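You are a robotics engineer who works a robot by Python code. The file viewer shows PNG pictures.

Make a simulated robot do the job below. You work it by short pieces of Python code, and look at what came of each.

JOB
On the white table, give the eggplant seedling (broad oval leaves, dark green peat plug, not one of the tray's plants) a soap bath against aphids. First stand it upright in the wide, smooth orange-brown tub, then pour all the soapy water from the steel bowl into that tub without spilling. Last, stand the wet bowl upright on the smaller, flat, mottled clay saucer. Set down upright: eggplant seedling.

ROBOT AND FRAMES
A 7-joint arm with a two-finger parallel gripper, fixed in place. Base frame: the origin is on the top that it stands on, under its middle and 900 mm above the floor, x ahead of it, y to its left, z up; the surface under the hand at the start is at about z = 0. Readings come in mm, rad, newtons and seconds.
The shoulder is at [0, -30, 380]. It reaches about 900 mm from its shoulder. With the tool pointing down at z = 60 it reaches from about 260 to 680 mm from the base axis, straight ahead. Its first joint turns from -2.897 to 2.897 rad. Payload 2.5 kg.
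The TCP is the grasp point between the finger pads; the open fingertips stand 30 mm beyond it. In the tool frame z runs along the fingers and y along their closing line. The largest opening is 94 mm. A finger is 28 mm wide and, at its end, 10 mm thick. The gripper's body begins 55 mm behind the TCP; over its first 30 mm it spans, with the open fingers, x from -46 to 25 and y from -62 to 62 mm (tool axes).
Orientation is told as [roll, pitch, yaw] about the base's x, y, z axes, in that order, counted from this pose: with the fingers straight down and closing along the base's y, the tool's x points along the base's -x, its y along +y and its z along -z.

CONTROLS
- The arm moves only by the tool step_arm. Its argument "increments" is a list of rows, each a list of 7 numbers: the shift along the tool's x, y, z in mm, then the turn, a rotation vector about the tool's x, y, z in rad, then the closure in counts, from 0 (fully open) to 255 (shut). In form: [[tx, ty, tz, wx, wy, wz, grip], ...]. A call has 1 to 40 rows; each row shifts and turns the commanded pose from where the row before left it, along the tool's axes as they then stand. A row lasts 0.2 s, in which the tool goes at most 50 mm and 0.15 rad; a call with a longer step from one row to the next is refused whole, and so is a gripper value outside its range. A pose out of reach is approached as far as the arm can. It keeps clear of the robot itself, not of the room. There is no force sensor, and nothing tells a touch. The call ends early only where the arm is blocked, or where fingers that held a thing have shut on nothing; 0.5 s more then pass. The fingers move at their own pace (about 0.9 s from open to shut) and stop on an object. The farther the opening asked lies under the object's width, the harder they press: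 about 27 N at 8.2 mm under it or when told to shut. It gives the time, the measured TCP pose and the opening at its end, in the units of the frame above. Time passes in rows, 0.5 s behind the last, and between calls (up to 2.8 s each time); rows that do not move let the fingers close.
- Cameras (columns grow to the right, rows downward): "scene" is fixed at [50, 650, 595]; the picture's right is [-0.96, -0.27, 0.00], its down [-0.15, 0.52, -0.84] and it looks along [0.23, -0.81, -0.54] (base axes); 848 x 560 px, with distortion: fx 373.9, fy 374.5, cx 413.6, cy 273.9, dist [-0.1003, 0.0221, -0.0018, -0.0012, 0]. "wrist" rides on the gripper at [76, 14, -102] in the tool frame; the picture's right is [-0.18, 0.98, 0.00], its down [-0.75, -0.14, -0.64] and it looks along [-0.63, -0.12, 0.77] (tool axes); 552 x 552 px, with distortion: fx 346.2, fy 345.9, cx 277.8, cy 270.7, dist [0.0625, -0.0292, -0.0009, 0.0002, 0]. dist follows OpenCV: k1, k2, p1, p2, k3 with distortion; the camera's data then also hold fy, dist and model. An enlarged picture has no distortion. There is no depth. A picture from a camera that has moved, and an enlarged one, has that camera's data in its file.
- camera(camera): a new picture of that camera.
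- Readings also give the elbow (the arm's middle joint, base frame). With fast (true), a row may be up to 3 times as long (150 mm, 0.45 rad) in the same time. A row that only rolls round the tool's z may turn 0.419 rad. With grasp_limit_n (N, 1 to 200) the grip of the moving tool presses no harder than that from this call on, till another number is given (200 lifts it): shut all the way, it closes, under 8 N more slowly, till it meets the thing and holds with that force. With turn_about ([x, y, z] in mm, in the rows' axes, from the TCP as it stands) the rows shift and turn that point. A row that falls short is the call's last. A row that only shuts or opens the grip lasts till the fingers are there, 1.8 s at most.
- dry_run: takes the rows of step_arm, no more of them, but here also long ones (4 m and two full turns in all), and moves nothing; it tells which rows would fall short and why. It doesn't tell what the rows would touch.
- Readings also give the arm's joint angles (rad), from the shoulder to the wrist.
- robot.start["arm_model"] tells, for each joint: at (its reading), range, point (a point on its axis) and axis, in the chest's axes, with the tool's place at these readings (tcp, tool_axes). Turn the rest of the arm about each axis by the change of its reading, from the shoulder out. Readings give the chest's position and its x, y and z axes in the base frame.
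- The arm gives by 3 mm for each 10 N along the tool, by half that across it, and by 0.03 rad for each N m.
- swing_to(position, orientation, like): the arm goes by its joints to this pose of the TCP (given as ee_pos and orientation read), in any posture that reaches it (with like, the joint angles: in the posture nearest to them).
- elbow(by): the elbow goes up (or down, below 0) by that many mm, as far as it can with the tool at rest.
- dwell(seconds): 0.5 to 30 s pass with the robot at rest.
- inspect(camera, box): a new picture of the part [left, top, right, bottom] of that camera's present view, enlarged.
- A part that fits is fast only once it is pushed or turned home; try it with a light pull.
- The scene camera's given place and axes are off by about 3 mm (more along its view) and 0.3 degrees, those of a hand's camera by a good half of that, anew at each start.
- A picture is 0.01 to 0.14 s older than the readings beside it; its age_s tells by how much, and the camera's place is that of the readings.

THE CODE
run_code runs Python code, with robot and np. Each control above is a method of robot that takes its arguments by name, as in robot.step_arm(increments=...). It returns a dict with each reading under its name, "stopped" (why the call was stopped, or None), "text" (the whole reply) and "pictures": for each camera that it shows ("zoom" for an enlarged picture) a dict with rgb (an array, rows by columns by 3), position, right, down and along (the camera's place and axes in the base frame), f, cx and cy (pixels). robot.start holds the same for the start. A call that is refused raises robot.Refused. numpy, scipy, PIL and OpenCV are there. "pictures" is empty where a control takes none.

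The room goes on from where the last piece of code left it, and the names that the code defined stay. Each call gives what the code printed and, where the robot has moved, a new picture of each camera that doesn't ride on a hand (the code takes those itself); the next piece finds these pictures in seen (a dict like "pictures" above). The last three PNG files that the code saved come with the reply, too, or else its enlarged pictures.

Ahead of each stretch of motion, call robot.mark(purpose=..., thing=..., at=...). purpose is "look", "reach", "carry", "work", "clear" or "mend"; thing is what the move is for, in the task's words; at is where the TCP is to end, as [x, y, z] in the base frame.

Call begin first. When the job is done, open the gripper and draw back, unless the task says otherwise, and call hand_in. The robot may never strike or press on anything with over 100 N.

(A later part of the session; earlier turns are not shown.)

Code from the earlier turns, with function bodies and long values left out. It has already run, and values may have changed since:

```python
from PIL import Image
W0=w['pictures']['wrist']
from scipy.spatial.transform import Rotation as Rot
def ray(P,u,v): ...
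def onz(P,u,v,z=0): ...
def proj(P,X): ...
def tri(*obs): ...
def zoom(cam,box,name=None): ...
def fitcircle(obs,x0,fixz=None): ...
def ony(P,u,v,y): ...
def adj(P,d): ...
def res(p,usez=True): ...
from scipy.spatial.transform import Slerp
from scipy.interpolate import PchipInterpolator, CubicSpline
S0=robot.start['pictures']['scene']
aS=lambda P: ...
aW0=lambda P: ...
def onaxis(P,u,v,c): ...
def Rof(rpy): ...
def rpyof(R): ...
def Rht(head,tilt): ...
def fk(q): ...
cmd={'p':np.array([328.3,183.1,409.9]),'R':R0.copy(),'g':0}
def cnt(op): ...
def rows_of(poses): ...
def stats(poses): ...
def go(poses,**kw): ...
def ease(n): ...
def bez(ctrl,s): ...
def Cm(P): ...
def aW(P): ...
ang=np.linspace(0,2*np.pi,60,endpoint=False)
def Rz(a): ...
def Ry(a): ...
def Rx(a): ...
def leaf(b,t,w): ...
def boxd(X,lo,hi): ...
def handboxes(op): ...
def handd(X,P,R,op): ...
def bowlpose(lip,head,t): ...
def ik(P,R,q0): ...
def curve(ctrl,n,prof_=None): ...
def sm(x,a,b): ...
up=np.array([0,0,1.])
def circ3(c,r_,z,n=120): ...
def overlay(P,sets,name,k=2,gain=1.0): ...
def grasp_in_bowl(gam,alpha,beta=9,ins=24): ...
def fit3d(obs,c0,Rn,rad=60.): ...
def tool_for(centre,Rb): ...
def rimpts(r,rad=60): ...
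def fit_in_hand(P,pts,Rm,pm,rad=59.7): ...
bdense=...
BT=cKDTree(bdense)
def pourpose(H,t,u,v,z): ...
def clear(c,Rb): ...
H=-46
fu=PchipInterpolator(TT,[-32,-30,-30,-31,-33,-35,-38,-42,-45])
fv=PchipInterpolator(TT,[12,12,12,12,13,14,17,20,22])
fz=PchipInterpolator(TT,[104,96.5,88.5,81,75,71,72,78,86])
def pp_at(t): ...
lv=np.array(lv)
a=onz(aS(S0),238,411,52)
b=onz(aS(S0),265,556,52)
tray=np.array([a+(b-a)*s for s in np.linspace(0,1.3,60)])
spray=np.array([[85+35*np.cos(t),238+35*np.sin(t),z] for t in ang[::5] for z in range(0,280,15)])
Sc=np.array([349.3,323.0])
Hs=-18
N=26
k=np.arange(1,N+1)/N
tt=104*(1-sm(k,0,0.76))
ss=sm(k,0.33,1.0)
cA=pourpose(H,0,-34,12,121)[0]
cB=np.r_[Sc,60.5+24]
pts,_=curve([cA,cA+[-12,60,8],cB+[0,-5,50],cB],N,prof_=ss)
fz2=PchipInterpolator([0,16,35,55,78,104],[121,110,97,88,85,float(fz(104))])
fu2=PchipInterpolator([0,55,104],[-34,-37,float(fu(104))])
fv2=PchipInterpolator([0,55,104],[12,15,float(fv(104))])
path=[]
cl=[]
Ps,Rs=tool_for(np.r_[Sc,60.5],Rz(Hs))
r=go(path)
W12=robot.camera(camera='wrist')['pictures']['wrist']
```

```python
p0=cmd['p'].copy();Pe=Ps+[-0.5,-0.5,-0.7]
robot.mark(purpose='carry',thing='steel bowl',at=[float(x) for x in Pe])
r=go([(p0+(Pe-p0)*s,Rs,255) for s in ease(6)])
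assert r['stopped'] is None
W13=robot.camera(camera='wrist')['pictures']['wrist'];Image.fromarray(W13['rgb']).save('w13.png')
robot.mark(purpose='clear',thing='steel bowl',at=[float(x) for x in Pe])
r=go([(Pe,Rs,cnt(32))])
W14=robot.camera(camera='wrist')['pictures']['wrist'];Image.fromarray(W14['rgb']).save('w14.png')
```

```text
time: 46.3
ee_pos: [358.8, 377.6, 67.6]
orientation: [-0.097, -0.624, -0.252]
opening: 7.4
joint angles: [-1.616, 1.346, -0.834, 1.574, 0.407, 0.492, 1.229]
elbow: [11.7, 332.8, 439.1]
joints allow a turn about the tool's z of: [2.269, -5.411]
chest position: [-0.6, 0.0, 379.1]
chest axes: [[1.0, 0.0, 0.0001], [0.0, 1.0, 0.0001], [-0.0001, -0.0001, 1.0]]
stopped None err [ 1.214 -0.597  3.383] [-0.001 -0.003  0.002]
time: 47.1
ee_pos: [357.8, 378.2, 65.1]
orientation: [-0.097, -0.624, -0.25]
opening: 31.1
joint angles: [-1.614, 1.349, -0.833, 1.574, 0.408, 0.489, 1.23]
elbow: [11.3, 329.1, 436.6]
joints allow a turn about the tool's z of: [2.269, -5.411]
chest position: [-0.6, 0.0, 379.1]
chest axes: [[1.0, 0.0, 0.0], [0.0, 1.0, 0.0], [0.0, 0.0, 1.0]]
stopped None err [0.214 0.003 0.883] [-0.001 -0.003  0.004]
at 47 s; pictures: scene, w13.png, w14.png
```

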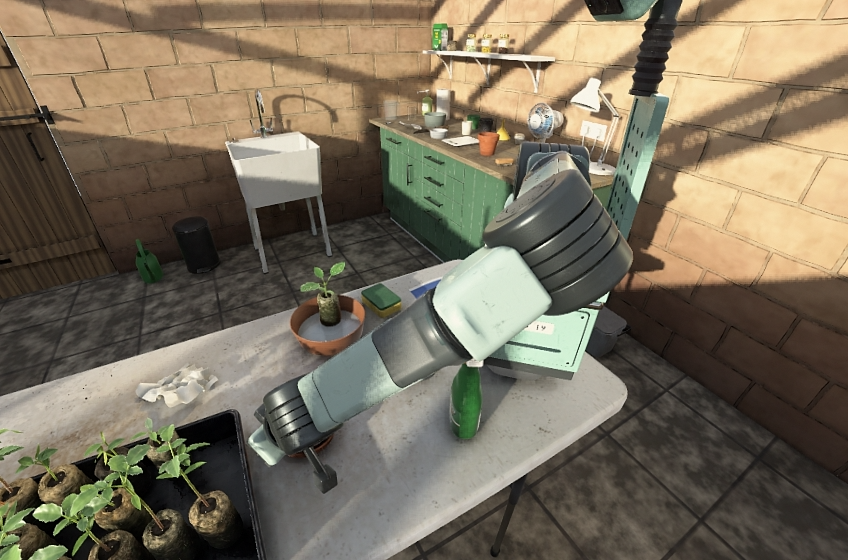

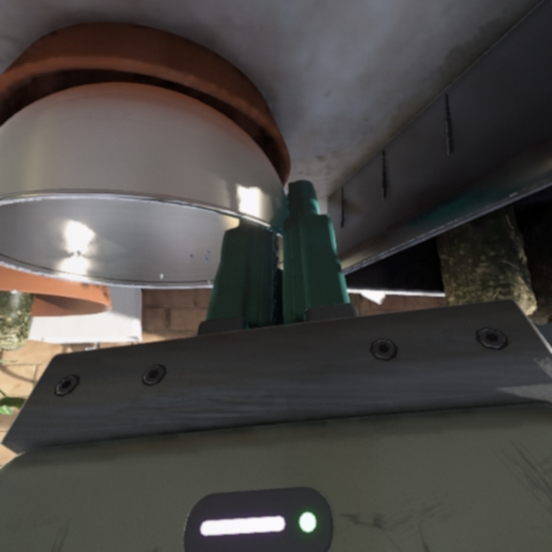

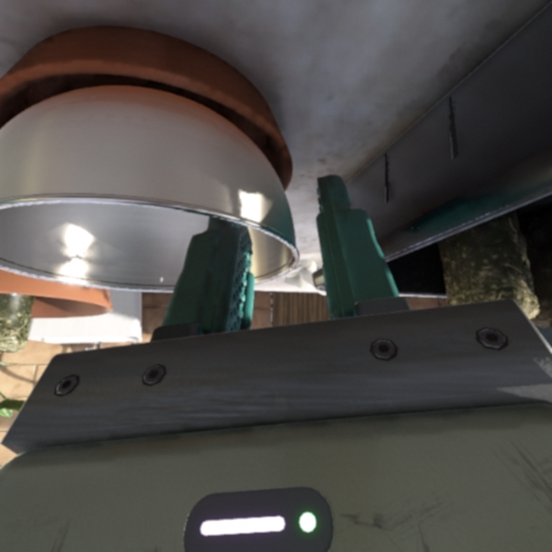

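```python
p0=cmd['p'].copy();ap=-Rs[:,2]+up;ap/=np.linalg.norm(ap)
Pf=np.array([365,345,250.]);Rf=Rht(-12,20)
pts,e=curve([p0,p0+90*ap,Pf],10)
sl=Slerp([0,1],Rot.from_matrix([Rs,Rf]))
path=[(p,sl(sm(s,0.25,1)).as_matrix(),cnt(32)*(1-sm(s,0.3,0.95))) for p,s in zip(pts,e)]
bw=bdense+np.r_[Sc,62]
cl=[[int(handd(X,P,R,94*(1-g/255))) for X in(bw,lv,tray)] for P,R,g in path];print(cl,stats(path))
assert np.min(cl)>=5
robot.mark(purpose='clear',thing='steel bowl',at=[float(x) for x in Pf])
r=go(path)
W15=robot.camera(camera='wrist')['pictures']['wrist'];Image.fromarray(W15['rgb']).save('w15.png')
F1=zoom('scene',[250,370,360,470],'f1.png')
F2=zoom('scene',[250,250,410,380],'f2.png')
```

```text
[[11, 39, 18], [10, 36, 24], [13, 34, 39], [36, 39, 58], [64, 46, 80], [92, 60, 105], [118, 63, 128], [138, 71, 148], [150, 81, 162], [155, 85, 167]] (10, np.float64(28.7), np.float64(0.086))
time: 49.6
ee_pos: [363.6, 345.1, 250.8]
orientation: [0.0, -0.351, -0.206]
opening: 92.5
joint angles: [-1.461, 0.757, -0.764, 1.78, 0.325, 0.614, 0.848]
elbow: [55.8, 235.0, 626.8]
joints allow a turn about the tool's z of: [2.793, -4.887]
chest position: [-0.6, 0.0, 379.1]
chest axes: [[1.0, 0.0, 0.0], [0.0, 1.0, 0.0], [0.0, 0.0, 1.0]]
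stopped None err [-1.4  0.1  0.8] [-0.    -0.002  0.003]
at 50 s; pictures: scene, w15.png, f1.png, f2.png
```

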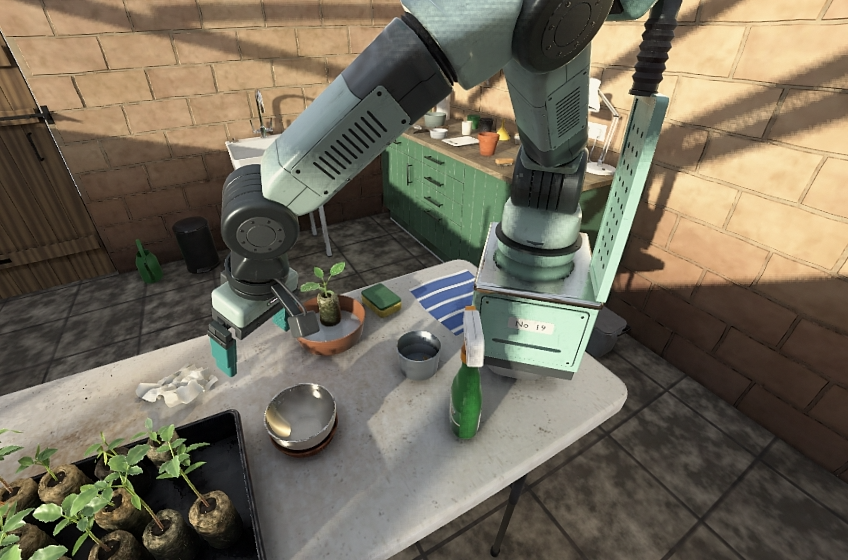

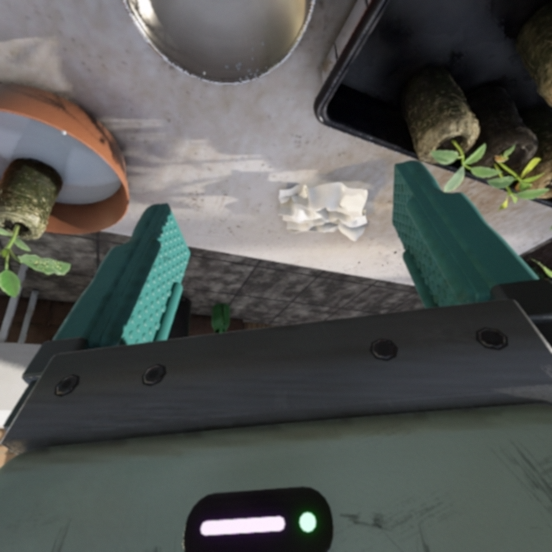

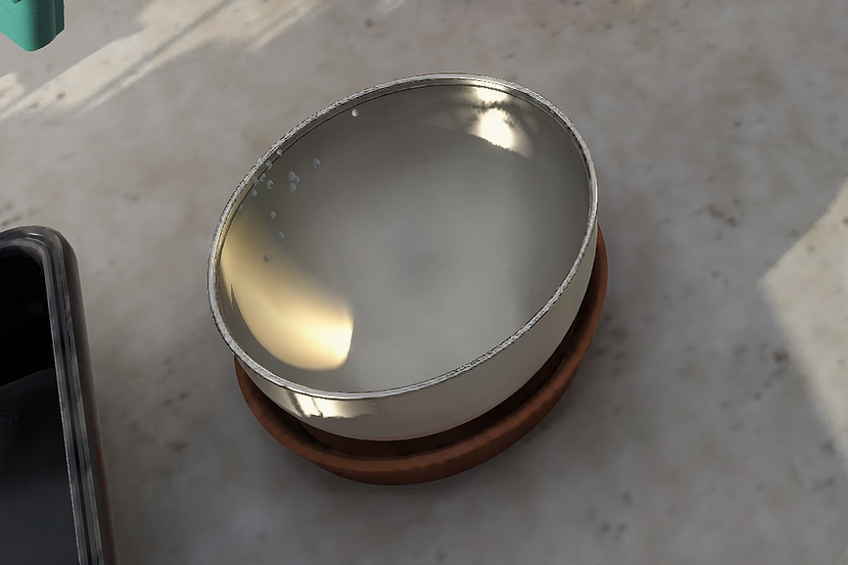

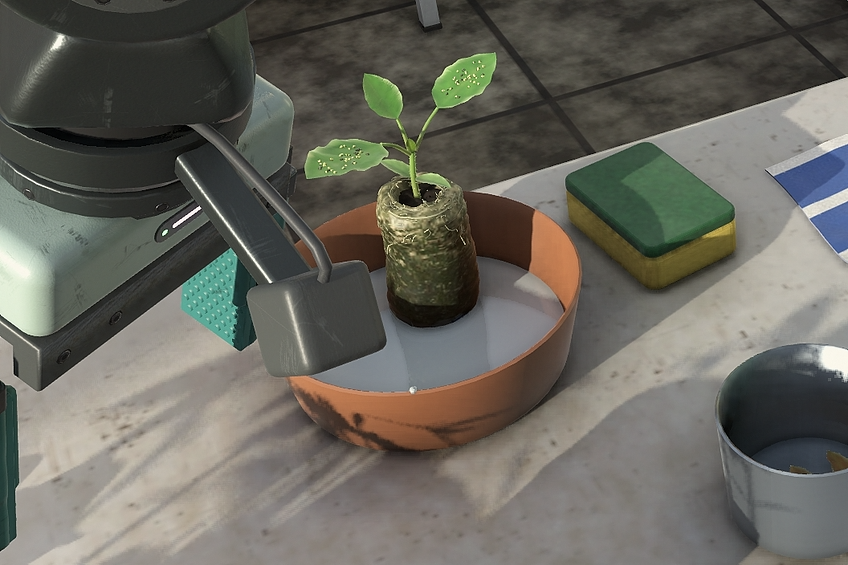

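Request:
hand_in()

```text
Handed in.
```

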